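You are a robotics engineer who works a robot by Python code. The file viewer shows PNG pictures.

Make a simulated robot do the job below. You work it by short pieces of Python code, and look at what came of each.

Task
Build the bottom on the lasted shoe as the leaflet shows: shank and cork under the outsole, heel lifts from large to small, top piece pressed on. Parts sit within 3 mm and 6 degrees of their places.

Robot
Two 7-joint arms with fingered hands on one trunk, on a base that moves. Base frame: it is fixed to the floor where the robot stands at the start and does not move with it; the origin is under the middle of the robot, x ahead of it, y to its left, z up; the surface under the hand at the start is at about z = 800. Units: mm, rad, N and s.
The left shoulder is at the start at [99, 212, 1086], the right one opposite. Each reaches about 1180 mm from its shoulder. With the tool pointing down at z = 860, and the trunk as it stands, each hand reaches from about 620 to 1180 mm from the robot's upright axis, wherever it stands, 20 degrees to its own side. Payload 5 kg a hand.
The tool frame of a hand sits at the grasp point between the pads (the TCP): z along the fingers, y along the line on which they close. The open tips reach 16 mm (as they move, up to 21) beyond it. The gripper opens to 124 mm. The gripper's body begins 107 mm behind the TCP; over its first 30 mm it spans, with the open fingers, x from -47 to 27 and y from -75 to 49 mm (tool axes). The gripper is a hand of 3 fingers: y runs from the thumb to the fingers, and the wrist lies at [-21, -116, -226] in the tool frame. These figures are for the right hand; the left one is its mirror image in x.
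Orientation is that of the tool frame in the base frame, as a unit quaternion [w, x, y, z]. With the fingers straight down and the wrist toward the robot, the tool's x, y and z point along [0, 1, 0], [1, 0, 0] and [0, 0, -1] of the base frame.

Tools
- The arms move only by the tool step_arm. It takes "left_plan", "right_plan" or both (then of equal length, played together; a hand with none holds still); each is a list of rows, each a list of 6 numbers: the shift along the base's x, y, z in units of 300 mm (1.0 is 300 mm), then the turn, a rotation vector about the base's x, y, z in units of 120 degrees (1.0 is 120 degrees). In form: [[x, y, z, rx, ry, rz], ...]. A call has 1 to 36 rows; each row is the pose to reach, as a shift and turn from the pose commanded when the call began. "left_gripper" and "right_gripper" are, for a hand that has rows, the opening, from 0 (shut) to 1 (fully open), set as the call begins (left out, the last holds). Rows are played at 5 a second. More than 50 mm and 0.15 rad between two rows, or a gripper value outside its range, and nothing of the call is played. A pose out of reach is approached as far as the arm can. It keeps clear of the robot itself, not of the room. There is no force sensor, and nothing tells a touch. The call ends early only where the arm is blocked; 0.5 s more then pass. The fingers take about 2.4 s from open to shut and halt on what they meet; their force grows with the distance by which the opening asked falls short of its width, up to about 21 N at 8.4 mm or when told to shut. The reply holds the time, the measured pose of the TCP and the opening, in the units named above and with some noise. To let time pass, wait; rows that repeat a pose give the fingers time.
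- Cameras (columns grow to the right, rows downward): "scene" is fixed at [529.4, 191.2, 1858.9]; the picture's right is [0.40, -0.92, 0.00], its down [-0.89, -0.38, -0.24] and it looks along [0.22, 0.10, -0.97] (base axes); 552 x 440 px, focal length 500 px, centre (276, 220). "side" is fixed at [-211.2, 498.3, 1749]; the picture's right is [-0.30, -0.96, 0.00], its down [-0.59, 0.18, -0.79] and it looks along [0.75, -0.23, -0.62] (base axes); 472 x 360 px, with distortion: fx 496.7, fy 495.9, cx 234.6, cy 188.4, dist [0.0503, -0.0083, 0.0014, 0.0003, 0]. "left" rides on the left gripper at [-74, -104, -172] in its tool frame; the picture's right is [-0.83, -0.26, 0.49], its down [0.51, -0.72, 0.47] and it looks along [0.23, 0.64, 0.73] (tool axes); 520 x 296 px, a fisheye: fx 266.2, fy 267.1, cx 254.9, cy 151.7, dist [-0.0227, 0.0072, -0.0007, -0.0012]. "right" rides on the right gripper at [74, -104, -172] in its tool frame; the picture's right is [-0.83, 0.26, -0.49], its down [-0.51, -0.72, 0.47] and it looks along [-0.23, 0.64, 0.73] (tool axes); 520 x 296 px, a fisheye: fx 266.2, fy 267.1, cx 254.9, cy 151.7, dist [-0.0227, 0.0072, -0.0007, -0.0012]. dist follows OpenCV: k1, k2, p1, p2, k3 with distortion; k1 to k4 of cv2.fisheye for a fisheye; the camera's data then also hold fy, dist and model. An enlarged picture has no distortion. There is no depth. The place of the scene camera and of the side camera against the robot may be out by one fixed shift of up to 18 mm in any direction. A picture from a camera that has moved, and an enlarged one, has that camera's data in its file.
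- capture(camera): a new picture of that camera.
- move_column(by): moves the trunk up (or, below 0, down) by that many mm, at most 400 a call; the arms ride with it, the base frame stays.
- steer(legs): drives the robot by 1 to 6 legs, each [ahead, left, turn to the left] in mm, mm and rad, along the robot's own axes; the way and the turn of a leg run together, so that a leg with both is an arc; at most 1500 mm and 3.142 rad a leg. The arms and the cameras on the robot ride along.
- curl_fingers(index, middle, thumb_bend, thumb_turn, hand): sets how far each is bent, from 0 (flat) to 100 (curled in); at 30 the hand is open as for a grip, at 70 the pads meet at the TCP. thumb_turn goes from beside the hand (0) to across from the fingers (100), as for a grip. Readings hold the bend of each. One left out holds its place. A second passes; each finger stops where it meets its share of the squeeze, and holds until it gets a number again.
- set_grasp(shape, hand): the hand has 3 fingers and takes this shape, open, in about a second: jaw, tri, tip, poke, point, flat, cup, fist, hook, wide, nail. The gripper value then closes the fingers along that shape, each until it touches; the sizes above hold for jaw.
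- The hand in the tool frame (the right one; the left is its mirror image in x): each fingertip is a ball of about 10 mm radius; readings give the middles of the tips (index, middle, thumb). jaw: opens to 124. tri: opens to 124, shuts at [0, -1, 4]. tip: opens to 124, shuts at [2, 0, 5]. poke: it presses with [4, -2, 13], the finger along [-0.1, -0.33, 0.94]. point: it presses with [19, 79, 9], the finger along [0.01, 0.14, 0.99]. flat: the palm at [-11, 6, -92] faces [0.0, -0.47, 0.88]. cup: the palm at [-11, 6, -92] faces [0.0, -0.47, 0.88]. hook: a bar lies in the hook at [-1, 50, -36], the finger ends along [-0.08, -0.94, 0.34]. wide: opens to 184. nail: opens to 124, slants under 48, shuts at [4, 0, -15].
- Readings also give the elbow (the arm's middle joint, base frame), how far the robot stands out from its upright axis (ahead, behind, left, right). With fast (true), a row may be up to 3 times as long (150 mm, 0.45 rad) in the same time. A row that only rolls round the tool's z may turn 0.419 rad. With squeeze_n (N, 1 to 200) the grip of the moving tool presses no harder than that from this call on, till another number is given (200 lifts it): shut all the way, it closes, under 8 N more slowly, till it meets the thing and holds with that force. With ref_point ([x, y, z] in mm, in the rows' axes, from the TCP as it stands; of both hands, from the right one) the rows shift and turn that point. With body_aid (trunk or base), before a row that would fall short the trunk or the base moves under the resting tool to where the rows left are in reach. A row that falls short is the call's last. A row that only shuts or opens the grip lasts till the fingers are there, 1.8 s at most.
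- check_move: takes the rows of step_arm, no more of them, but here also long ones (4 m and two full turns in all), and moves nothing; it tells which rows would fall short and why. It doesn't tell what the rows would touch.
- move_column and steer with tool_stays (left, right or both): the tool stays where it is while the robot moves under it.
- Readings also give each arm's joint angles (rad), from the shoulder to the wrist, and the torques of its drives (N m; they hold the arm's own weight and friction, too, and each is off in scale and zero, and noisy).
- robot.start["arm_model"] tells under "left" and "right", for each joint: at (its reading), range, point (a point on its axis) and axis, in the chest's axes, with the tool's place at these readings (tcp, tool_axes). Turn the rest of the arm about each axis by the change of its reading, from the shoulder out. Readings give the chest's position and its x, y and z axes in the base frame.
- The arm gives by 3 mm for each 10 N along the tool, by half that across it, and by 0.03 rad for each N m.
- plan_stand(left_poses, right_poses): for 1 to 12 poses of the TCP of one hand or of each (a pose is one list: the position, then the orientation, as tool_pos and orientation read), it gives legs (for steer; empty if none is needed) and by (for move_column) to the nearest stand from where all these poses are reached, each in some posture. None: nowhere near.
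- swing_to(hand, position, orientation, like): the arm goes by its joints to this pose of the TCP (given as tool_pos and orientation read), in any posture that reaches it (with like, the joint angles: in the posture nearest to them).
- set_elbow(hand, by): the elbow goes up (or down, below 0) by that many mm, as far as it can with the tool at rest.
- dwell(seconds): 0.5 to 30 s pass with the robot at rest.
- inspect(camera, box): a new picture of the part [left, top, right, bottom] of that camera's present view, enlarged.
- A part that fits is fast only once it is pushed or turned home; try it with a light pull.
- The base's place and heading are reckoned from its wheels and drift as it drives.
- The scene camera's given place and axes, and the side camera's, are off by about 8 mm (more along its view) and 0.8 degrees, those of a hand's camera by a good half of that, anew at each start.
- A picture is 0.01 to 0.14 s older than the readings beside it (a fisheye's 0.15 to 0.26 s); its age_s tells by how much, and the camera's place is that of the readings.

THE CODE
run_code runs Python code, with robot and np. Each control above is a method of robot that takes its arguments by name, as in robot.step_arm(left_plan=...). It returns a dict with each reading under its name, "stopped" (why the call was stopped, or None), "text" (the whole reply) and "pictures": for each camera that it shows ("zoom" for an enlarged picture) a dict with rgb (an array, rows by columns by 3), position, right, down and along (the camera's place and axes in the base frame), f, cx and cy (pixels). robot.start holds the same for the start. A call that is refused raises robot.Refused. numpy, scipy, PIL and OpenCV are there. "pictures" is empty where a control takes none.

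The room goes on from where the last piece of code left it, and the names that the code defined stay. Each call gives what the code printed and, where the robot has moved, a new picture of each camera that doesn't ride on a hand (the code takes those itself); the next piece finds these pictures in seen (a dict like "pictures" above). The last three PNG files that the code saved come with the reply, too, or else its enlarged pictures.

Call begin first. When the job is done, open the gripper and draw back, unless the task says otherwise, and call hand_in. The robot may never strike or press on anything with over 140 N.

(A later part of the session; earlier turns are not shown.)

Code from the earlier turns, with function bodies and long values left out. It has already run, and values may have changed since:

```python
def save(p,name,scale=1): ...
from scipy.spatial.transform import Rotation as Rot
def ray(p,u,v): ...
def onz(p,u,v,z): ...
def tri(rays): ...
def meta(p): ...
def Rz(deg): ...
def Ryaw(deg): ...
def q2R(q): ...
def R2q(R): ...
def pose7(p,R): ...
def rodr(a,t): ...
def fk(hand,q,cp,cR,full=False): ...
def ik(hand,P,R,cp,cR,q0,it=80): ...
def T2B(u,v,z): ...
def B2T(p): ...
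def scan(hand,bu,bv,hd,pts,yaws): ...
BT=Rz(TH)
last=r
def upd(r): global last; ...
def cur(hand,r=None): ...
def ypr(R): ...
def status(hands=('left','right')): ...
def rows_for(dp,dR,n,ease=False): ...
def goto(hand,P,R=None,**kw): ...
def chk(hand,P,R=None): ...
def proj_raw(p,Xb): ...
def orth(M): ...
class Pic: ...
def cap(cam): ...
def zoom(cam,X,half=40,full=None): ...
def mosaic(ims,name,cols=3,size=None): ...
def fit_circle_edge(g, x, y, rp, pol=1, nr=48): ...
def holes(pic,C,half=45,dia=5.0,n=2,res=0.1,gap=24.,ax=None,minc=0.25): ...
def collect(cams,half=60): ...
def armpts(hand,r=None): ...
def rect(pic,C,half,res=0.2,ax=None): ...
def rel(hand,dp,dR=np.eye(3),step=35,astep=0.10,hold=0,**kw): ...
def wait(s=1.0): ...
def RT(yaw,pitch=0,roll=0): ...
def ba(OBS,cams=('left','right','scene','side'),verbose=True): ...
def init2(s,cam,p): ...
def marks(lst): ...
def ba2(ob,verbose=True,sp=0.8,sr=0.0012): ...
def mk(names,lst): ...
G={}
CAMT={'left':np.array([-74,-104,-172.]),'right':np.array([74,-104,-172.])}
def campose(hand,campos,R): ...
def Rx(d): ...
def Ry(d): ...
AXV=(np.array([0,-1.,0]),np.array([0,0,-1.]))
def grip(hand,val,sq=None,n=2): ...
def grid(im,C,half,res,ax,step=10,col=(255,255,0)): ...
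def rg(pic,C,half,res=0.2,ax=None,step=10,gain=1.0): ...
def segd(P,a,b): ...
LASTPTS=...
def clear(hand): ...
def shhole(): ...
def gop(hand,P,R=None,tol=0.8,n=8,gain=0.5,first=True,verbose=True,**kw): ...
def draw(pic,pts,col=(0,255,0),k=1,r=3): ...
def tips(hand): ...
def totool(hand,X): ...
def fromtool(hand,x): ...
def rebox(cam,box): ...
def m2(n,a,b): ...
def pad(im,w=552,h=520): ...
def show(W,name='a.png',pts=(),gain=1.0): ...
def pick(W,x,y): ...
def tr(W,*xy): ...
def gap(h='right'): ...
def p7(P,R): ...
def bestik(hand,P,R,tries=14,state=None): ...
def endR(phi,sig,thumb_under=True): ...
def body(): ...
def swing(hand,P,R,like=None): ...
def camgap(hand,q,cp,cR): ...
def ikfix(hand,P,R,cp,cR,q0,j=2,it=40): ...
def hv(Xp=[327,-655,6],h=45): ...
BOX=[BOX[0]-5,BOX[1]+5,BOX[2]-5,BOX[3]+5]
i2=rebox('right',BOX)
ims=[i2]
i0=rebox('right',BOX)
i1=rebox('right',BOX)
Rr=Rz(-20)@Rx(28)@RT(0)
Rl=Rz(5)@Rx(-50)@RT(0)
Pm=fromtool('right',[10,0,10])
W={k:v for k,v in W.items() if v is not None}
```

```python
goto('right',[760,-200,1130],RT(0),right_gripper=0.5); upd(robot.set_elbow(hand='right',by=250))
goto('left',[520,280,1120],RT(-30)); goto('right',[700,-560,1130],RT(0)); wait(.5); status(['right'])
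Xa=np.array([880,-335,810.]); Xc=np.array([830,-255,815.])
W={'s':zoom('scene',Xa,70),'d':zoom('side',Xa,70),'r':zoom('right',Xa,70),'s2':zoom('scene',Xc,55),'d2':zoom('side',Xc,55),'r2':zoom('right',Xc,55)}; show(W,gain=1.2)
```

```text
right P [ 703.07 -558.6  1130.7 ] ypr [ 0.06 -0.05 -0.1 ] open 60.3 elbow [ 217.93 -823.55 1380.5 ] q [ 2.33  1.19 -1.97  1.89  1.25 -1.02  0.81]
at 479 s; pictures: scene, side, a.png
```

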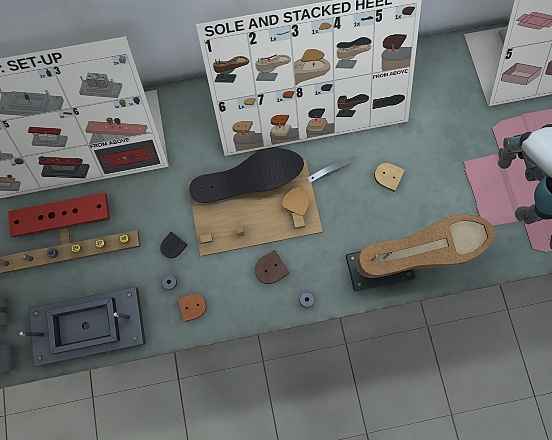

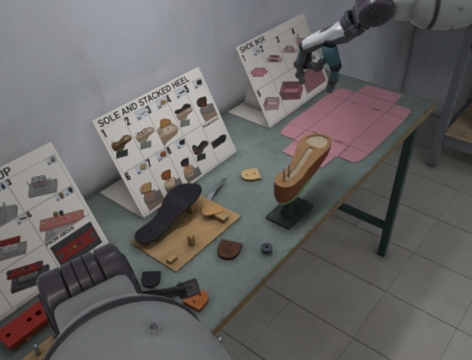

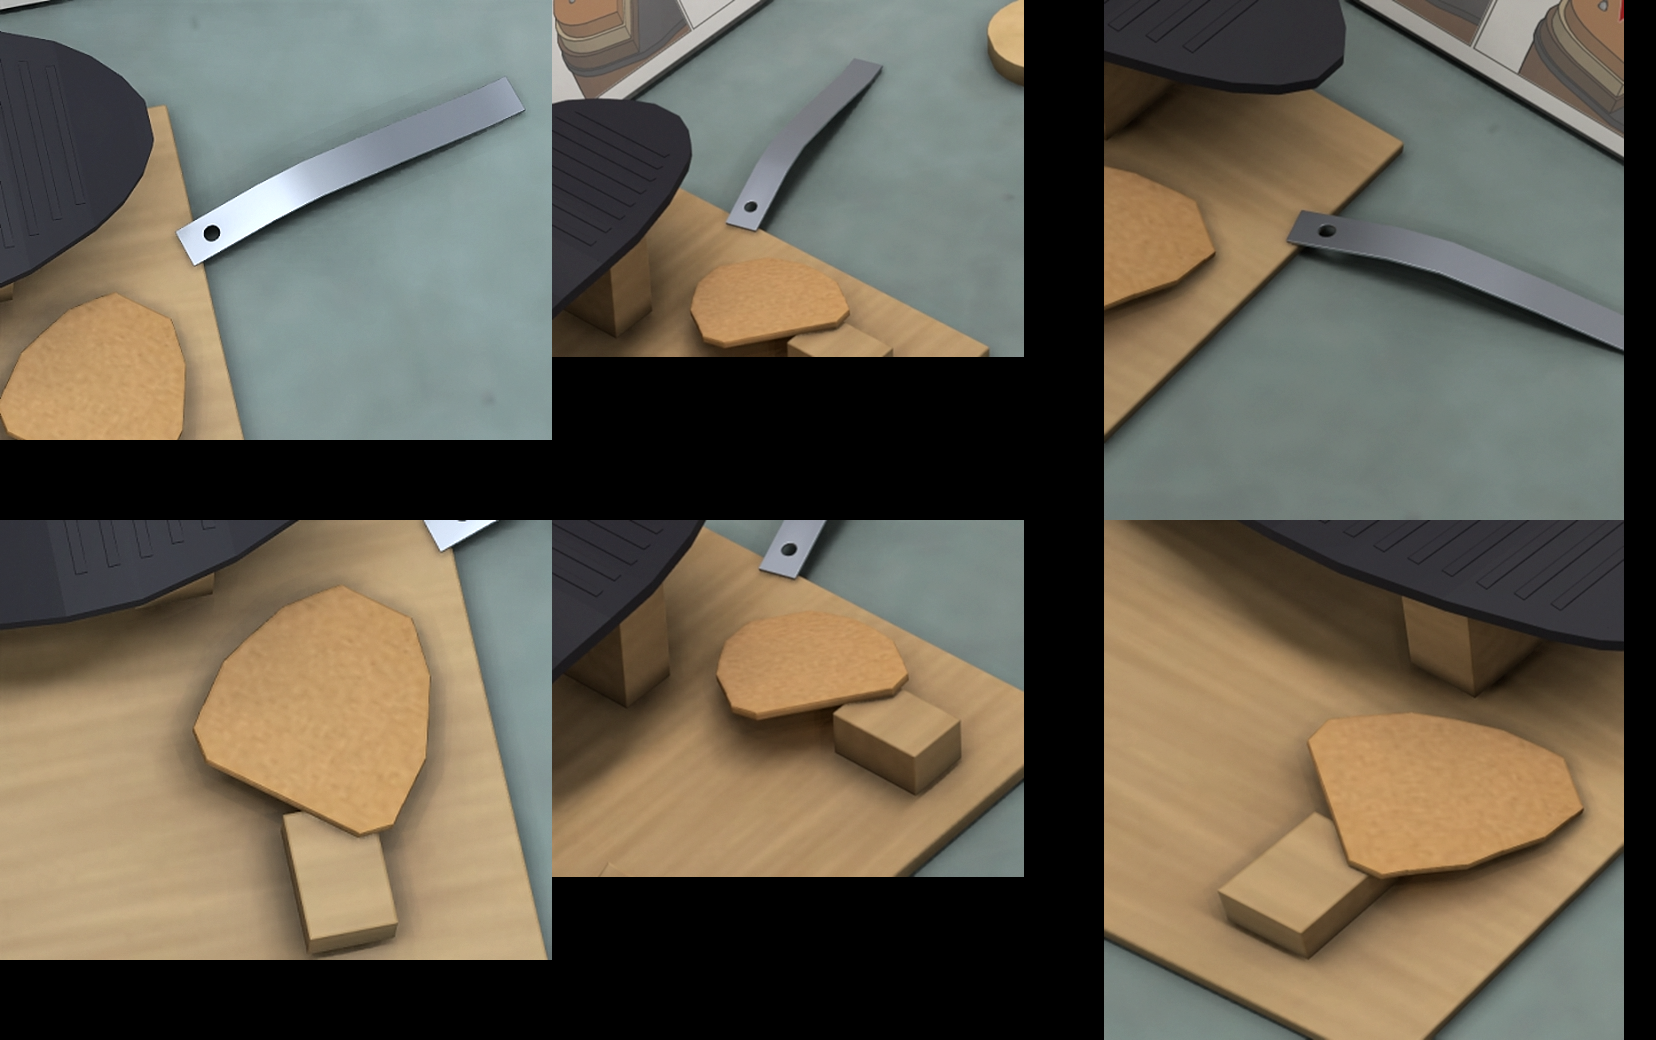

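```python
for nm,xy in [('hole',[(212,233),(750.5,206),(1327,230.5)]),('heelfar',[(176,234),(726,222),(1300,211)]),('heelnear',[(194,265),(757,229),(1287,241)]),('toefar',[(506,77),(854,59)]),('toenear',[(525,110),(883,67)]),
 ('ck_a',[(194,728),(716,676),(1308,741)]),('ck_b',[(208,758),(732,708)]),('ck_c',[(361,832),(893,690),(1350,860)]),('ck_d',[(393,823),(907,675),(1381,874)]),('ck_e',[(342,586),(1564,758)]),('ck_f',[(412,618),(1582,808)]),
 ('blk_a',[(309,940),(915,757),(1218,892)]),('blk_b',[(397,922),(961,721),(1303,932)])]:
    G[nm],e=tr(W,*xy); print(nm,G[nm],e)
hA=(G['heelfar']+G['heelnear'])/2; hC=(G['toefar']+G['toenear'])/2; d=hC-hA; print(np.linalg.norm(d),np.degrees(np.arctan2(d[0],-d[1])))
e1=(G['toefar']-G['heelfar']);e1[2]=0;e1/=np.linalg.norm(e1); Cc=(G['toefar']+G['heelfar'])/2; Cc[2]=810
im=rect(W['d'],Cc,(70,20),0.125,(e1,np.array([0,0,-1.])))[0]; mosaic([grid(im,[0,0,810],(70,20),0.125,AXV,10)],'a.png'); print(Cc,e1)
```

```text
hole [ 879.46 -313.54  811.89] [0.62 0.51 0.66]
heelfar [ 882.45 -302.63  809.45] [0.73 0.45 0.59]
heelnear [ 870.7  -306.3   809.48] [0.27 0.64 0.54]
toefar [ 914.64 -420.48  801.75] [0.15 0.15]
toenear [ 902.38 -423.9   801.23] [0.04 0.04]
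ck_a [ 832.23 -234.33  830.57] [0.27 7.67 7.89]
ck_b [ 829.4  -234.53  824.38] [3.89 3.89]
ck_c [ 799.36 -268.09  826.23] [0.86 1.02 1.11]
ck_d [ 800.06 -276.13  826.17] [0.95 0.81 0.95]
ck_e [ 865.98 -279.84  813.43] [0.27 0.27]
ck_f [ 853.45 -294.79  814.71] [0.07 0.07]
blk_a [ 776.51 -250.64  823.27] [0.32 0.54 0.68]
blk_b [ 776.66 -272.41  822.64] [0.52 1.   1.25]
122.24074371172128 15.17849826111137
[ 898.55 -361.55  810.  ] [ 0.26 -0.96  0.  ]
at 479 s; pictures: a.png
```

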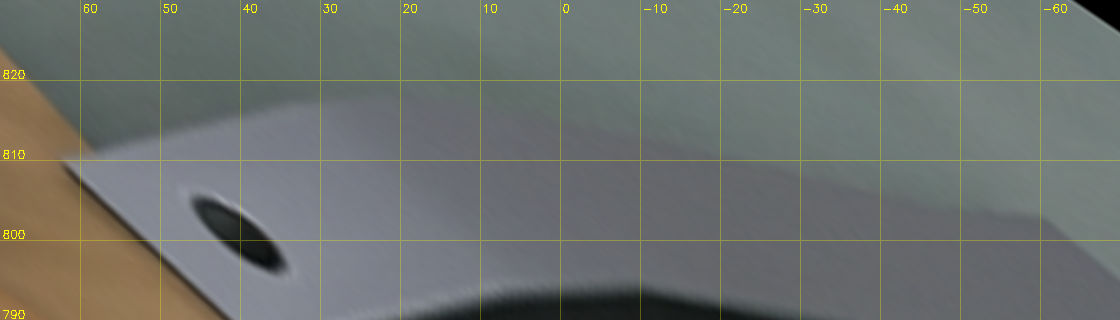

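```python
Rp=RT(15,15,0); nrm=np.array([-0.965,-0.26,0]); Xe=np.array([895.4,-350,812.5])
goto('right',[850,-370,1080],Rp,right_gripper=0.5); wait(.5); ti=np.array(last['right_fingertips'][0]); print(ti,clear('right'))
Pp=Xe-17*nrm-Rp@ti; print(Pp)
goto('right',Pp+[0,0,110],Rp); print(clear('right')); status(['right'])
gop('right',Pp+[0,0,25],Rp,tol=1.5,step=20); print(clear('right')); status(['right']); print(tips('right'))
W={'r':zoom('right',Xe,70),'d':zoom('side',Xe,90)}; show(W,gain=1.2,pts=[Xe,Xe-17*nrm])
```

```text
[-0.1 40.2  4.8] {'fore': 274, 'drum': 252, 'hand': 213, 'cam': 275}
[ 875.47 -355.21  827.54]
{'fore': 152, 'drum': 146, 'hand': 149, 'cam': 158}
right P [ 872.91 -356.03  938.3 ] ypr [15.1  14.91 -0.11] open 60.3 elbow [ 455.44 -593.5  1309.  ] q [ 1.95  0.5  -1.93  1.13  1.59 -0.91  0.39]
it 0 err [ 0.9  -1.25 -0.24] [ 0.   -0.06  0.  ]
{'fore': 77, 'drum': 98, 'hand': 108, 'cam': 102}
right P [ 876.38 -356.46  852.3 ] ypr [15.   14.94 -0.01] open 60.3 elbow [ 462.26 -576.11 1260.1 ] q [ 1.83  0.46 -1.93  1.03  1.57 -0.82  0.37]
[array([ 912.72, -346.83,  837.3 ]), array([ 890.26, -366.71,  908.53]), array([ 836.02, -368.  ,  859.88])]
at 486 s; pictures: scene, side, a.png
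```

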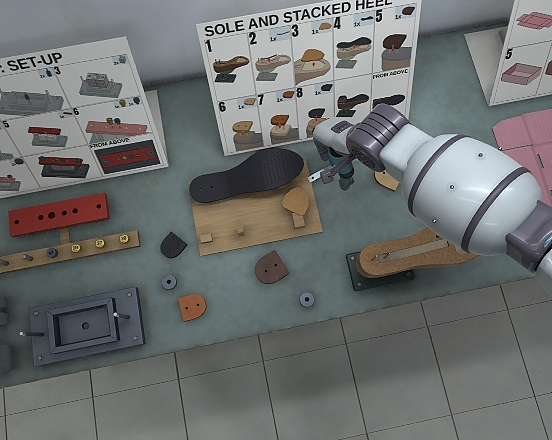

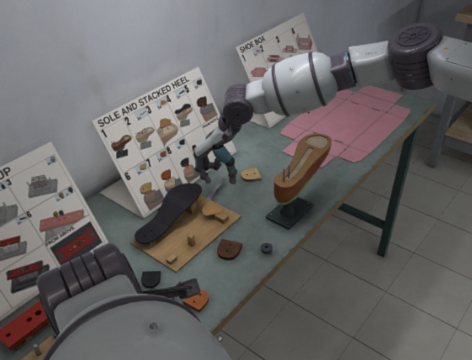

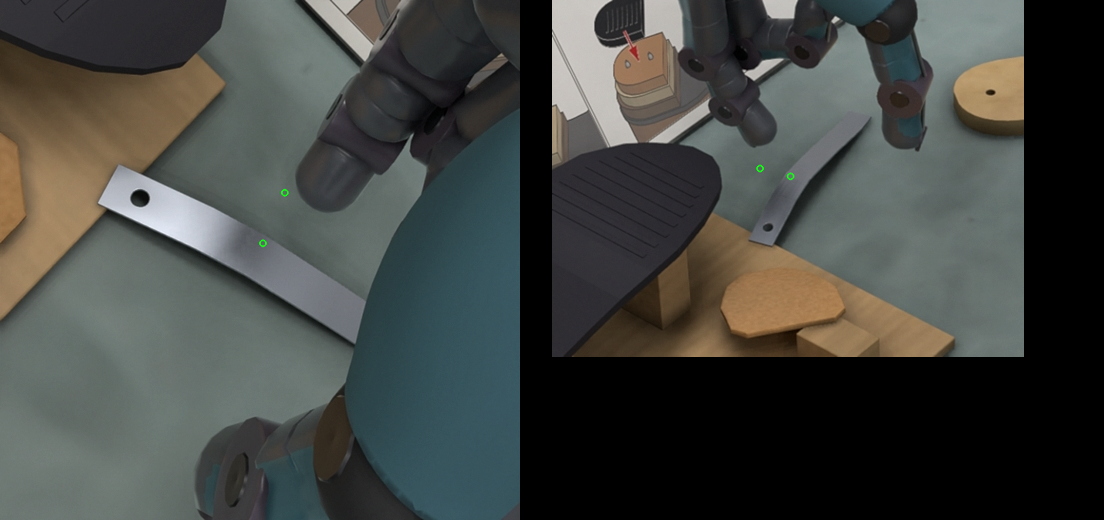

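```python
gop('right',Pp+[0,0,0.5],Rp,tol=1,step=8); print(clear('right'),tips('right')[0])
ims=[]
for k,dd in enumerate((12,5,5,5)):
    rel('right',dd*nrm,step=2.5); wait(.5); print(tips('right')[0],clear('right')['fore']); ims.append(zoom('side',Xe+[-10,-5,0],55).rgb)
mosaic(ims+[zoom('right',Xe+[-15,0,0],60).rgb[80:437]],'a.png',3)
```

```text
it 1 err [-0.67 -0.9  -0.44] [ 0.   -0.06  0.  ]
{'fore': 56, 'drum': 87, 'hand': 98, 'cam': 91} [ 911.15 -346.48  812.6 ]
[ 900.92 -350.26  813.2 ] 54
[ 895.08 -351.35  813.7 ] 52
[ 889.58 -352.31  813.5 ] 49
[ 883.4  -354.26  813.3 ] 48
at 495 s; pictures: scene, side, a.png
```

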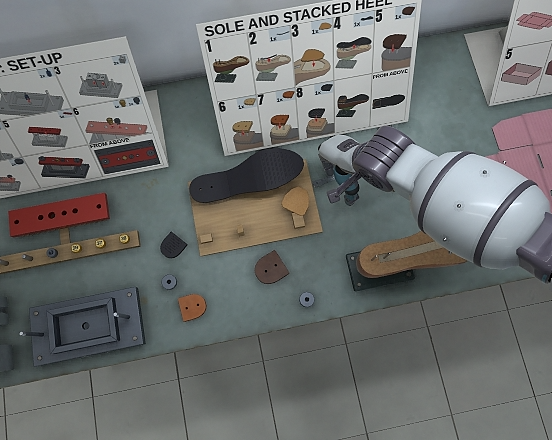

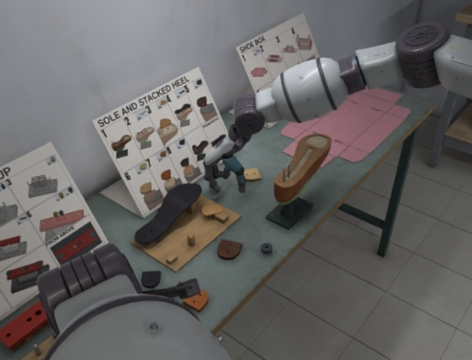

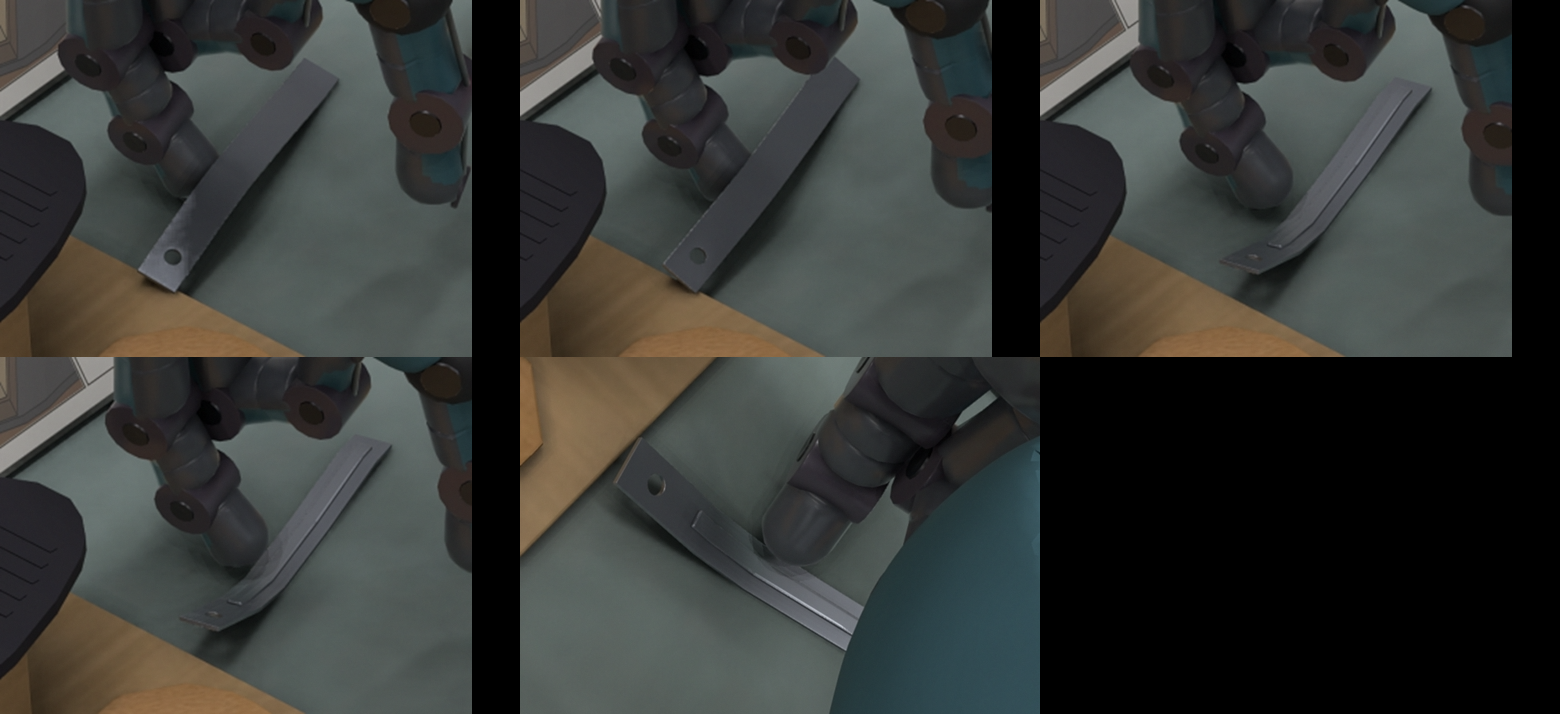

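```python
rel('right',-8*nrm+[0,0,4],step=5); rel('right',[0,0,120]); goto('right',[860,-470,1050],RT(10,5,0)); upd(robot.set_grasp(shape='nail',hand='right')); grip('right',0.19,n=4); wait(.5)
Xa=np.array([868,-372,805.]); Wr=zoom('right',Xa,70)
goto('right',[760,-560,1120],RT(10,0,0)); wait(.5)
W={'s':zoom('scene',Xa,70),'d':zoom('side',Xa,65),'r':Wr}; show(W,gain=1.3); print(last['right_fingertips'])
```

```text
[[4.0, 21.9, -14.7], [-12.8, -3.8, -56.9], [3.0, -23.1, -16.6]]
at 506 s; pictures: scene, side, a.png
```

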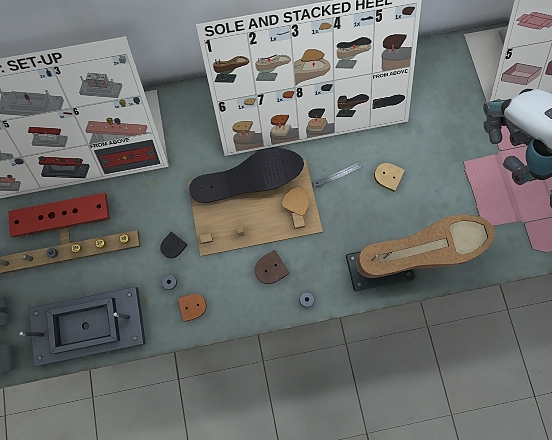

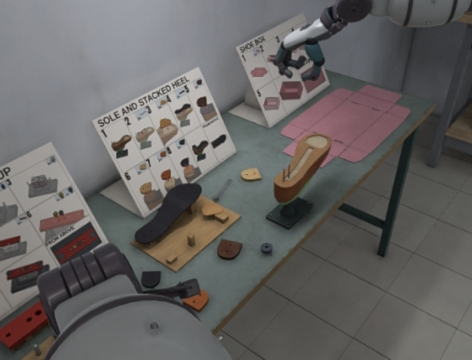

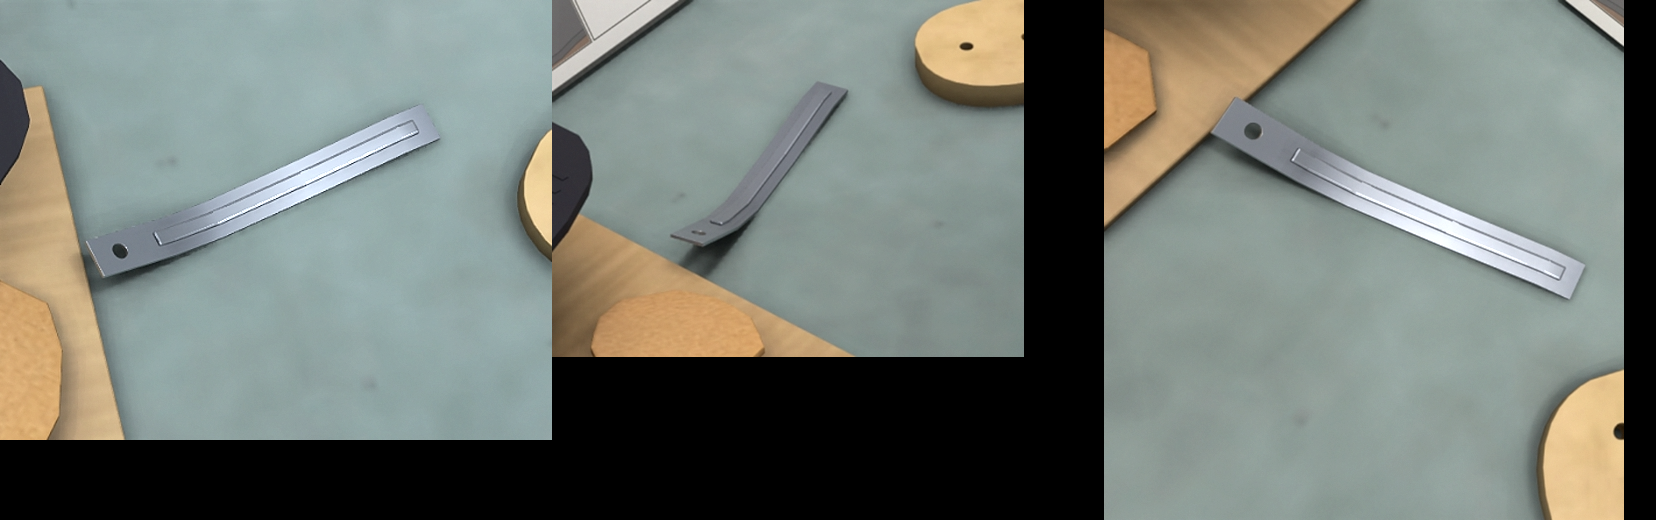

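```python
for nm,xy in [('hole',[(120,250.5),(699,232),(1253,131)]),('heelfar',[(87,241),(671,235),(1234,97)]),('heelnear',[(105,277),(704,244),(1212,131)]),('toefar',[(421,105),(817,82),(1586,265)]),('toenear',[(440,139),(848,90),(1571,299)])]:
    G[nm],e=tr(W,*xy); print(nm,G[nm],e)
hA=(G['heelfar']+G['heelnear'])/2; hC=(G['toefar']+G['toenear'])/2; d=hC-hA; yaw_sh=np.degrees(np.arctan2(d[0],-d[1])); print(np.linalg.norm(d),yaw_sh)
e1=d.copy();e1[2]=0;e1/=np.linalg.norm(e1); Xs=hC-60*e1; Xs[2]=800; print(Xs)
def scanq3(hand,P,R,q0=None,rng_=(-1.6,-1.9,-2.2,-2.45)):
    cp=np.array(last['chest position']);cR=np.array(last['chest axes']).T
    for q3 in rng_:
        q=np.array(q0 if q0 is not None else last[hand+'_joint angles'],float); q[2]=q3; q,ok=ikfix(hand,BT@np.array(P,float),BT@R,cp,cR,q)
        pts=(BT.T@fk(hand,q,cp,cR,True)[2].T).T
        print(ok,q,'elbow',pts[3].round(),'fore',round(segd(LASTPTS,pts[3],pts[5])-80),'drum',round(segd(LASTPTS,pts[5],pts[6])-65),'cam',round(camgap(hand,q,cp,cR)))
scanq3('right',Xs+[0,0,-5],RT(yaw_sh-5,-3,0)); body()
```

```text
hole [ 865.27 -319.99  815.07] [0.57 0.42 0.7 ]
heelfar [ 869.17 -309.69  818.75] [1.03 0.55 0.9 ]
heelnear [ 857.02 -312.74  818.67] [0.84 0.64 1.19]
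toefar [ 896.86 -426.45  802.19] [0.55 0.22 0.69]
toenear [ 884.63 -429.51  802.2 ] [0.59 0.31 0.85]
121.12282801199679 13.322366892123567
[ 876.92 -369.59  800.  ]
True [ 1.56  0.62 -1.6   1.25  0.83 -0.7   0.84] elbow [ 405. -641. 1159.] fore -31 drum -3 cam 110
True [ 1.73  0.59 -1.9   1.25  0.89 -0.58  1.  ] elbow [ 427. -632. 1214.] fore -27 drum -3 cam 110
True [ 1.88  0.52 -2.2   1.25  0.93 -0.45  1.2 ] elbow [ 449. -607. 1268.] fore -23 drum -3 cam 110
True [ 1.99  0.43 -2.45  1.25  0.91 -0.34  1.43] elbow [ 467. -572. 1310.] fore -21 drum -3 cam 110
chest [   5.41 -179.19 1313.7 ] pitch 20.3 [-497.0, 66.0] [863.0, 260.0, 760.0, 710.0]
at 506 s; pictures: none, as the robot has not moved
```

```python
prof=[(-342,650,672,939),(-352,636,686,939),(-370,631,692,939),(-395,631,692,939),(-420,632,692,942),(-450,633,697,955),(-480,624,707,970),(-510,618,712,978),(-545,622,705,978),(-570,636,690,975),(-588,655,670,972)]
LAST0=np.array([[u,v,z] for v,a,b,z in prof for u in(a,(a+b)/2,b)]+[[661.6,-365,983],[661.5,-389,983]],float); LASTPTS=LAST0.copy()
def clr(hand,q=None):
    cp=np.array(last['chest position']);cR=np.array(last['chest axes']).T
    P,R,pts,_=fk(hand,last[hand+'_joint angles'] if q is None else q,cp,cR,True); pts=(BT.T@pts.T).T;P=BT.T@P;R=BT.T@R
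    w,e=pts[5],pts[3]; d=(e-w)/np.linalg.norm(e-w); ss=np.arange(0,470,15); rr_=np.interp(ss,[0,50,120,220,290,460],[58,58,80,80,55,65])
    f=min(np.linalg.norm(LASTPTS-(w+s*d),axis=1).min()-r for s,r in zip(ss,rr_))
    return dict(fore=round(f),drum=round(segd(LASTPTS,pts[5],pts[6])-65),hand=round(segd(LASTPTS,pts[6],P-110*R[:,2])-55),cam=round(segd(LASTPTS,pts[6],P+R@CAMT[hand])-20))
clear=clr
def scanq3(hand,P,R,q0=None,rng_=(-1.6,-1.9,-2.2,-2.45)):
    cp=np.array(last['chest position']);cR=np.array(last['chest axes']).T
    for q3 in rng_:
        q=np.array(q0 if q0 is not None else last[hand+'_joint angles'],float); q[2]=q3; q,ok=ikfix(hand,BT@np.array(P,float),BT@R,cp,cR,q)
        print(ok,q,'elbow',(BT.T@fk(hand,q,cp,cR,True)[2].T).T[3].round(),clr(hand,q),round(camgap(hand,q,cp,cR)))
Rn=RT(yaw_sh-8,0,0); Pn=Xs-Rn@np.array([4.2,0,-5]); print(Pn); scanq3('right',Pn,Rn)
goto('right',Pn+[0,0,230],Rn); upd(robot.set_elbow(hand='right',by=40)); goto('right',Pn+[0,0,70],Rn,step=25); print(clr('right')); status(['right'])
```

```text
[ 877.31 -373.78  795.  ]
True [ 1.57  0.6  -1.6   1.22  0.88 -0.75  0.84] elbow [ 411. -633. 1162.] {'fore': 10, 'drum': 38, 'hand': 57, 'cam': 75} 110
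True [ 1.74  0.57 -1.9   1.22  0.97 -0.64  0.98] elbow [ 432. -624. 1216.] {'fore': 25, 'drum': 38, 'hand': 57, 'cam': 75} 110
True [ 1.89  0.51 -2.2   1.22  1.05 -0.5   1.13] elbow [ 453. -600. 1269.] {'fore': 36, 'drum': 38, 'hand': 57, 'cam': 75} 110
True [ 2.    0.41 -2.45  1.22  1.1  -0.37  1.29] elbow [ 470. -565. 1311.] {'fore': 44, 'drum': 38, 'hand': 57, 'cam': 75} 110
{'fore': 93, 'drum': 79, 'hand': 89, 'cam': 112}
right P [ 878.03 -375.29  868.  ] ypr [ 5.44 -0.15 -0.31] open 23.2 elbow [ 442.92 -623.83 1299.7 ] q [ 1.94  0.57 -2.1   1.3   1.11 -0.61  1.02]
at 512 s; pictures: scene, side
```

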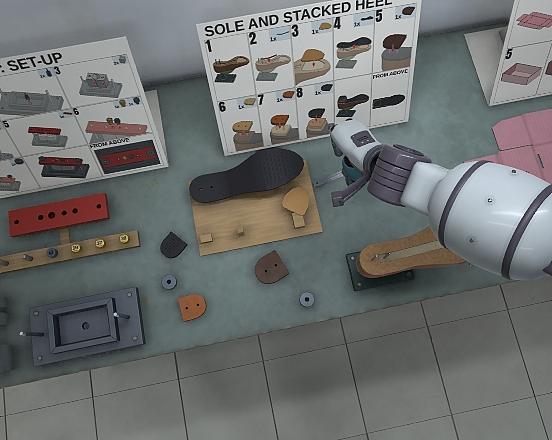

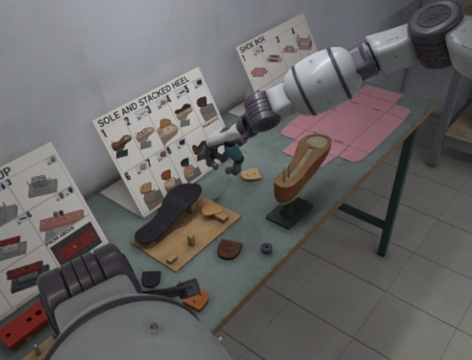

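```python
def touchdown(hand,n=7,step=1.3,lag=2.2,d=np.array([0,0,-1.])):
    p0=cur(hand)[0]; acc=0
    for i in range(n):
        rel(hand,d*step,hold=1); wait(.5); acc+=step; P,R=cur(hand); got=(P-p0)@d
        print('cmd %.1f got %.1f'%(acc,got),P,last[hand+'_fingertips'][0],last[hand+'_fingertips'][2],np.array(last[hand+'_joint torques'])[[0,1,3,4,5]])
        if acc-got>lag: break
gop('right',Pn+[0,0,20],Rn,step=15,tol=1.5); gop('right',Pn+[0,0,5],Rn,step=6,tol=0.8); print(clr('right'))
touchdown('right')
c=cap('right').proj(fromtool('right',[25,0,-12])); BOX=[int(c[0]-62),int(c[1]-50),int(c[0]+50),int(c[1]+55)]
mosaic([rebox('right',BOX).rgb,zoom('side',Xs,45).rgb],'a.png',2)
```

```text
it 0 err [ 1.5  0.5 -1.4] [ 0.41 -0.02 -0.03]
it 7 err [-0.39  0.58 -0.3 ] [ 0.08  0.31 -0.14]
{'fore': 38, 'drum': 41, 'hand': 58, 'cam': 77}
cmd 1.3 got 1.2 [ 876.86 -373.64  798.5 ] [4.0, 21.9, -14.7] [3.0, -23.1, -16.6] [51.83  1.81 -1.14 -0.37  0.71]
cmd 2.6 got 3.2 [ 876.36 -373.3   796.5 ] [4.0, 21.9, -14.7] [3.0, -23.1, -16.6] [51.73  1.91 -1.15 -0.45  0.49]
cmd 3.9 got 4.4 [ 875.62 -372.79  795.3 ] [4.0, 21.9, -14.7] [3.0, -23.1, -16.6] [52.49  1.51 -0.2  -0.35  0.49]
cmd 5.2 got 4.4 [ 875.87 -372.6   795.3 ] [5.2, 21.7, -16.0] [3.0, -23.1, -16.6] [49.35  1.54 -1.21 -0.32  0.25]
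cmd 6.5 got 4.7 [ 875.95 -372.66  795.  ] [4.1, 21.5, -14.9] [3.0, -23.1, -16.6] [46.77  0.67 -0.48 -0.28  0.33]
cmd 7.8 got 5.2 [ 876.92 -373.2   794.5 ] [5.8, 21.0, -15.0] [3.0, -23.1, -16.6] [46.39  1.19 -0.68 -0.22  0.44]
at 530 s; pictures: scene, side, a.png
```

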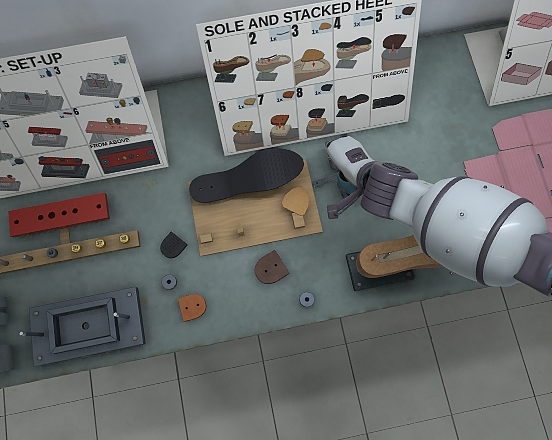

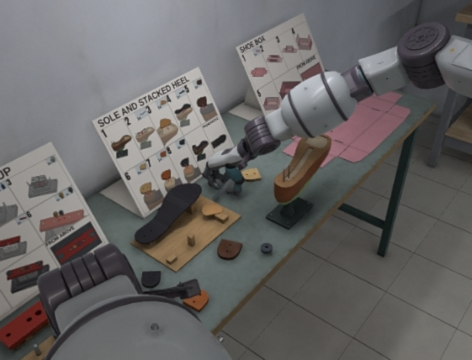

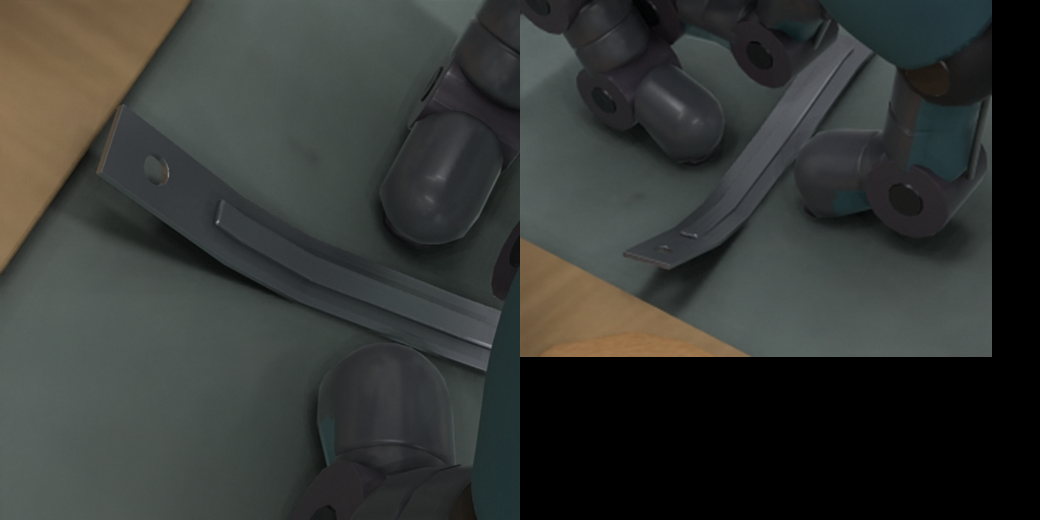

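```python
ax_=cur('right')[1][:,0]
rel('right',[0,0,0],Rot.from_rotvec(np.radians(-2)*ax_).as_matrix(),hold=1); wait(.5); print(cur('right')[0],ypr(cur('right')[1]),gap(),last['right_joint torques'])
grip('right',0,sq=5,n=6); wait(.5); print(cur('right')[0],last['right_opening'],gap()); ims=[rebox('right',BOX).rgb]
rel('right',[0,0,16],step=8); wait(.5); print(cur('right')[0],last['right_opening'],gap()); ims.append(rebox('right',BOX).rgb)
mosaic(ims+[zoom('side',Xs+[0,0,10],45).rgb],'a.png',3)
```

```text
[ 875.51 -372.96  795.5 ] [ 5.14 -2.05 -0.05] (45.58, [[4.8, 22.4, -14.5], [-12.8, -3.8, -56.9], [3.0, -23.1, -16.6]], [72.0, 93.0, 50.0, 100.0]) [46.56, 1.97, 10.8, -0.86, -0.14, 0.13, -0.1]
[ 877.77 -373.9   793.8 ] 6.5 (25.93, [[5.8, 9.8, -16.1], [-13.5, -3.4, -67.1], [2.7, -15.9, -17.6]], [75.0, 99.0, 50.0, 100.0])
[ 877.08 -373.67  808.  ] 0.0 (17.4, [[5.6, 6.4, -13.4], [-13.1, -4.9, -59.0], [3.0, -10.4, -17.1]], [76.0, 94.0, 54.0, 100.0])
at 534 s; pictures: scene, side, a.png
```

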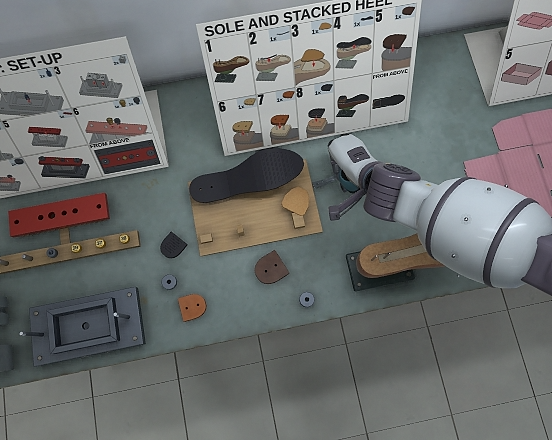

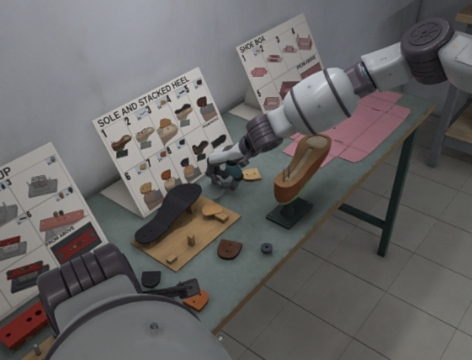

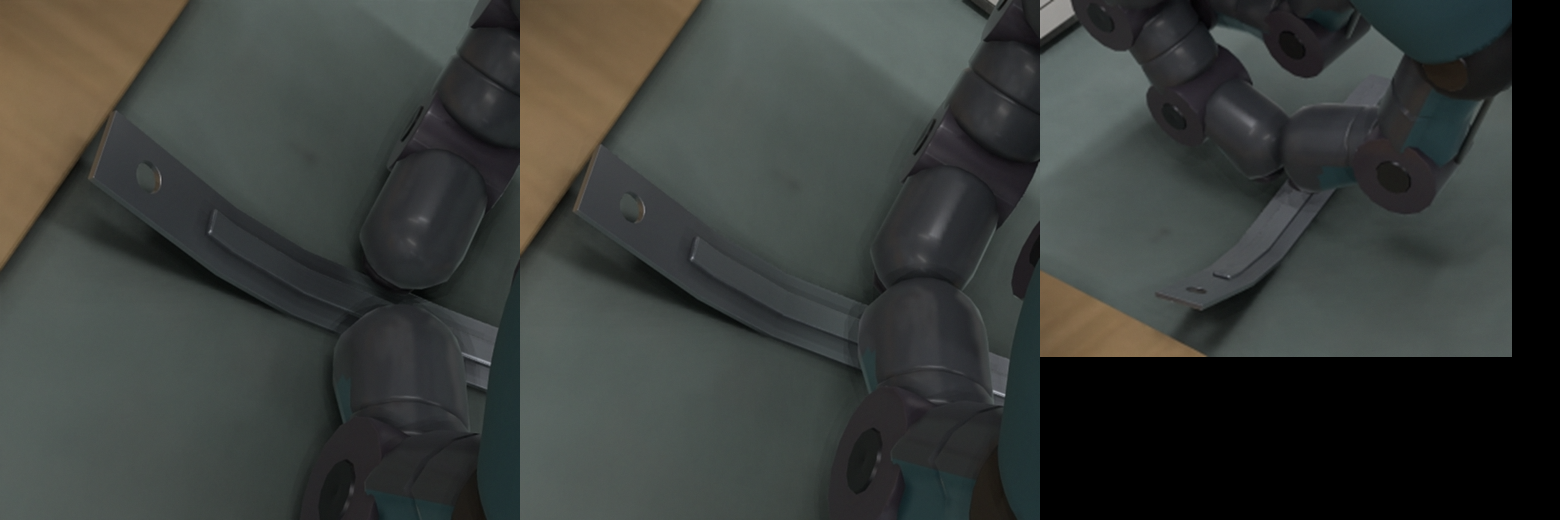

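```python
grip('right',0.2,n=3); rel('right',[0,0,150]); goto('right',[800,-520,1100],RT(0,0,0)); wait(.5)
def fakechest(z):
    u=np.interp(z,[952,1088,1200,1321,1342],[95,57.5,33,2,-9]); p=np.interp(z,[952,1088,1200,1321,1342],[43.5,36.7,29,19.3,15.5])
    s=dict(last); s['chest position']=list(T2B(u,-179.5,z)); s['chest axes']=(BT@Rz(-0.4)@Ry(p)).T.tolist(); return s
def endR(phi,sig,thumb_under=False,yaw=0,tw=0):
    b=np.array([0,np.cos(np.radians(sig)),-np.sin(np.radians(sig))]); n=np.array([0,np.sin(np.radians(sig)),np.cos(np.radians(sig))])
    z=np.sin(np.radians(phi))*b-np.cos(np.radians(phi))*np.array([1.,0,0]); y=n if thumb_under else -n
    return Rz(yaw)@np.c_[np.cross(y,z),y,z]@Rz(tw)
real=last
for zc in (1313,1200,1120):
    last=fakechest(zc); print('chest',zc)
    for phi in (90,110):
        print(' pick',phi); scanq3('right',[886,-410,828],endR(phi,28,yaw=13),[1.65,0.8,-1.47,1.2,1.68,-1.0,2.13],(-1.7,-2.2))
        print(' place',phi); scanq3('right',[661,-478,1000],endR(phi,38),[1.65,1.09,-1.47,1.7,1.68,-1.35,2.13],(-1.7,))
    print(' left'); scanq3('left',[865,-324,815],RT(-45,-10,0),[1.2,0.4,-0.7,1.3,1.1,-1.2,-0.3],(-1.0,-1.6))
last=real
```

```text
chest 1313
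 pick 90
False [ 1.64  0.33 -1.7   0.33  2.13 -1.37  1.22] elbow [ 466. -516. 1175.] {'fore': 34, 'drum': 106, 'hand': 116, 'cam': 151} 110
False [ 1.63  0.18 -2.2   0.03  2.66 -1.45  1.08] elbow [ 471. -453. 1151.] {'fore': 25, 'drum': 108, 'hand': 118, 'cam': 153} 110
 place 90
True [ 1.9   1.11 -1.7   1.73  1.76 -1.28  2.13] elbow [ 262. -806. 1296.] {'fore': 198, 'drum': 136, 'hand': 37, 'cam': 181} 110
 pick 110
True [ 1.64  0.61 -1.7   0.89  2.04 -0.93  1.67] elbow [ 415. -638. 1187.] {'fore': 17, 'drum': 54, 'hand': 65, 'cam': 100} 110
True [ 1.83  0.54 -2.2   0.89  2.53 -0.79  1.51] elbow [ 441. -616. 1248.] {'fore': 32, 'drum': 54, 'hand': 65, 'cam': 100} 110
 place 110
True [ 1.86  1.22 -1.7   1.95  1.47 -1.05  2.55] elbow [ 214. -830. 1291.] {'fore': 189, 'drum': 128, 'hand': 32, 'cam': 173} 110
 left
True [ 1.28  0.14 -1.    1.04  0.89 -0.77 -0.11] elbow [ 420.   67. 1037.] {'fore': 132, 'drum': 108, 'hand': 108, 'cam': 60} 110
True [ 1.56  0.22 -1.6   1.04  1.2  -0.49  0.16] elbow [ 470.   99. 1141.] {'fore': 132, 'drum': 108, 'hand': 108, 'cam': 60} 110
chest 1200
 pick 90
True [ 1.95  0.55 -1.7   0.78  2.08 -1.38  1.47] elbow [ 469. -615. 1130.] {'fore': 24, 'drum': 117, 'hand': 127, 'cam': 162} 110
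True [ 2.12  0.49 -2.2   0.78  2.52 -1.24  1.35] elbow [ 483. -596. 1187.] {'fore': 43, 'drum': 117, 'hand': 127, 'cam': 162} 110
 place 90
True [ 2.25  1.17 -1.7   1.82  1.85 -1.43  2.2 ] elbow [ 264. -819. 1223.] {'fore': 198, 'drum': 136, 'hand': 37, 'cam': 181} 110
 pick 110
True [ 1.94  0.76 -1.7   1.18  1.95 -0.99  1.88] elbow [ 414. -697. 1134.] {'fore': 6, 'drum': 54, 'hand': 65, 'cam': 100} 110
True [ 2.19  0.68 -2.2   1.18  2.37 -0.81  1.72] elbow [ 437. -673. 1215.] {'fore': 27, 'drum': 54, 'hand': 65, 'cam': 100} 110
 place 110
True [ 2.24  1.28 -1.7   2.04  1.6  -1.22  2.57] elbow [ 215. -841. 1214.] {'fore': 189, 'drum': 128, 'hand': 32, 'cam': 173} 110
 left
True [ 1.51  0.23 -1.    1.3   0.86 -0.95  0.07] elbow [461. 108. 951.] {'fore': 132, 'drum': 108, 'hand': 108, 'cam': 60} 110
True [ 1.86  0.32 -1.6   1.3   1.13 -0.63  0.37] elbow [ 507.  147. 1089.] {'fore': 132, 'drum': 108, 'hand': 108, 'cam': 60} 110
chest 1120
 pick 90
True [ 2.14  0.64 -1.7   0.95  2.08 -1.42  1.58] elbow [ 469. -651. 1092.] {'fore': 12, 'drum': 117, 'hand': 127, 'cam': 162} 110
True [ 2.35  0.57 -2.2   0.95  2.48 -1.27  1.45] elbow [ 479. -628. 1162.] {'fore': 38, 'drum': 117, 'hand': 127, 'cam': 162} 110
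 place 90
True [ 2.48  1.18 -1.7   1.83  1.93 -1.53  2.23] elbow [ 270. -821. 1171.] {'fore': 189, 'drum': 136, 'hand': 37, 'cam': 181} 110
 pick 110
True [ 2.14  0.82 -1.7   1.3   1.95 -1.06  1.97] elbow [ 414. -720. 1093.] {'fore': -2, 'drum': 54, 'hand': 65, 'cam': 100} 110
True [ 2.42  0.74 -2.2   1.3   2.32 -0.87  1.82] elbow [ 429. -696. 1180.] {'fore': 19, 'drum': 54, 'hand': 65, 'cam': 100} 110
 place 110
True [ 2.5   1.29 -1.7   2.05  1.71 -1.34  2.58] elbow [ 221. -842. 1158.] {'fore': 189, 'drum': 128, 'hand': 32, 'cam': 173} 110
 left
True [ 1.68  0.26 -1.    1.41  0.89 -1.06  0.16] elbow [492. 124. 904.] {'fore': 132, 'drum': 108, 'hand': 108, 'cam': 60} 110
True [ 2.06  0.36 -1.6   1.41  1.17 -0.71  0.43] elbow [ 526.  166. 1057.] {'fore': 132, 'drum': 108, 'hand': 108, 'cam': 60} 110
at 540 s; pictures: scene, side
```

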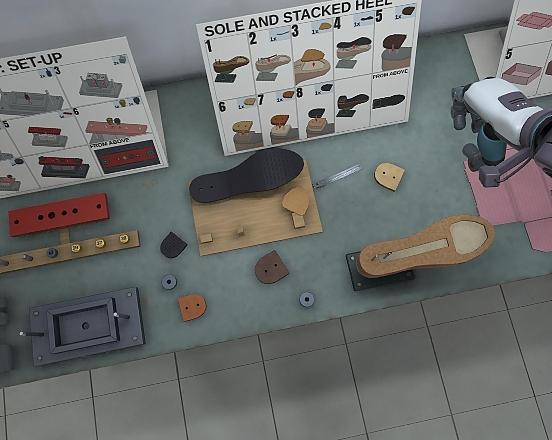

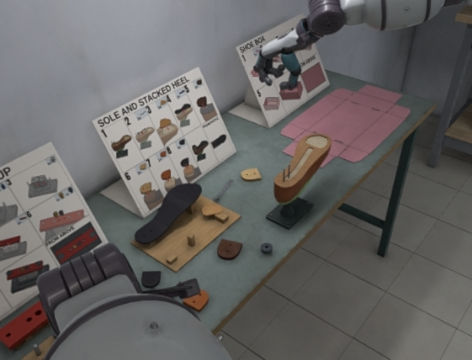

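```python
r=upd(robot.move_column(by=-110,tool_stays='both')); print(r['stopped']); body()
Xa=np.array([877,-370,805.]); W={'s':zoom('scene',Xa,70),'d':zoom('side',Xa,65)}
upd(robot.set_grasp(shape='poke',hand='left')); print(last['left_fingertips'])
Rpk=RT(-45,-10,0)
goto('left',[760,-60,1050],RT(-45,-5,0)); upd(robot.set_elbow(hand='left',by=120)); goto('left',[855,-310,930],Rpk); wait(.5); status(); print(clr('left'))
W['l']=zoom('left',Xa,70); show(W,gain=1.3,pts=[G[k] for k in('hole','heelfar','heelnear','toefar','toenear')])
```

```text
None
chest [  34.99 -180.06 1205.5 ] pitch 30.3 [-387.0, 176.0] [903.0, 274.0, 738.0, 685.0]
[[-4.0, 5.2, 4.9], [12.9, -3.9, -49.8], [-19.9, -0.8, -43.0]]
['left hand out of reach, approached as far as the arm can: row 6 (row 6: joint 2 at its end (1 is at the shoulder); short by 12.0 mm and 0.0 rad)']
left P [ 819.05 -216.98  977.6 ] ypr [-45.05  -8.15  -0.05] open 0.0 elbow [ 474.55  261.53 1198.4 ] q [-1.01  2.56  1.52  1.61  1.34 -0.78  0.36]
right P [ 798.12 -518.73 1103.1 ] ypr [-0.19  0.16  0.3 ] open 24.0 elbow [ 308.18 -775.3  1319.8 ] q [ 2.62  0.99 -1.98  1.7   1.43 -1.07  0.75]
{'fore': 281, 'drum': 238, 'hand': 183, 'cam': 217}
at 552 s; pictures: scene, side, a.png
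```

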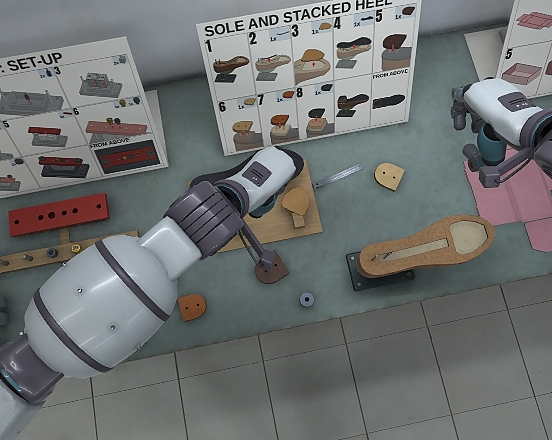

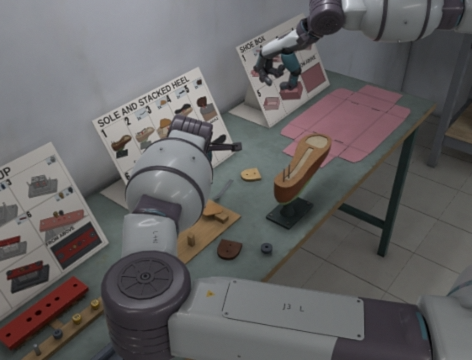

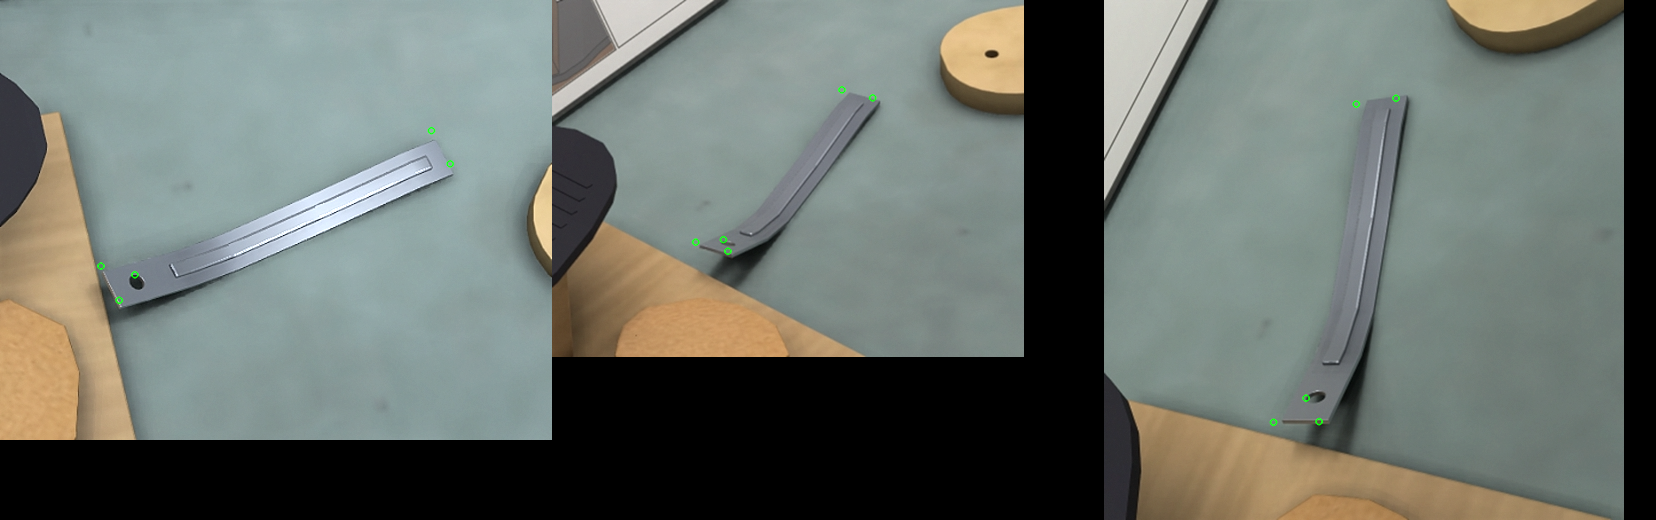

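```python
for nm,xy in [('hole',[(136,282),(728,244),(1316,397)]),('heelfar',[(103,272),(700,246),(1282,422)]),('heelnear',[(121,307),(732,255),(1328,421)]),('toefar',[(434,141),(849,93),(1367,101)]),('toenear',[(453,174),(879,101),(1407,96)])]:
    G[nm],e=tr(W,*xy); print(nm,G[nm],e)
goto('left',[520,280,1150],RT(-30)); status(['left'])
cp=np.array(last['chest position']);cR=np.array(last['chest axes']).T
q,ok=ikfix('left',BT@np.array([620,170,1120.]),BT@RT(-40),cp,cR,[1.8,1.0,-1.2,2,1.3,-1.3,0.2]); print(q,ok)
swing('left',[620,170,1120],RT(-40),q); status(['left'])
```

```text
hole [ 863.09 -320.48  813.94] [0.4  0.35 0.72]
heelfar [ 867.45 -310.38  817.34] [0.2  0.19 0.38]
heelnear [ 855.08 -313.27  817.57] [0.26 0.32 0.5 ]
toefar [ 892.94 -426.52  802.74] [0.17 0.47 0.62]
toenear [ 880.98 -429.63  802.45] [0.16 0.48 0.49]
left P [ 519.26  279.4  1149.3 ] ypr [-29.78  -0.25   0.07] open 0.0 elbow [  55.28  512.26 1191.  ] q [-0.48  1.49  1.47  2.08  1.79 -1.33 -0.04]
[ 2.07  1.35 -1.2   1.99  1.73 -1.24 -0.03] True
left P [ 619.87  170.39 1120.  ] ypr [-39.83   0.17   0.15] open 0.0 elbow [ 199.87  487.67 1194.9 ] q [ 2.01  1.34 -1.12  1.99  1.72 -1.26 -0.03]
at 566 s; pictures: scene, side
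```

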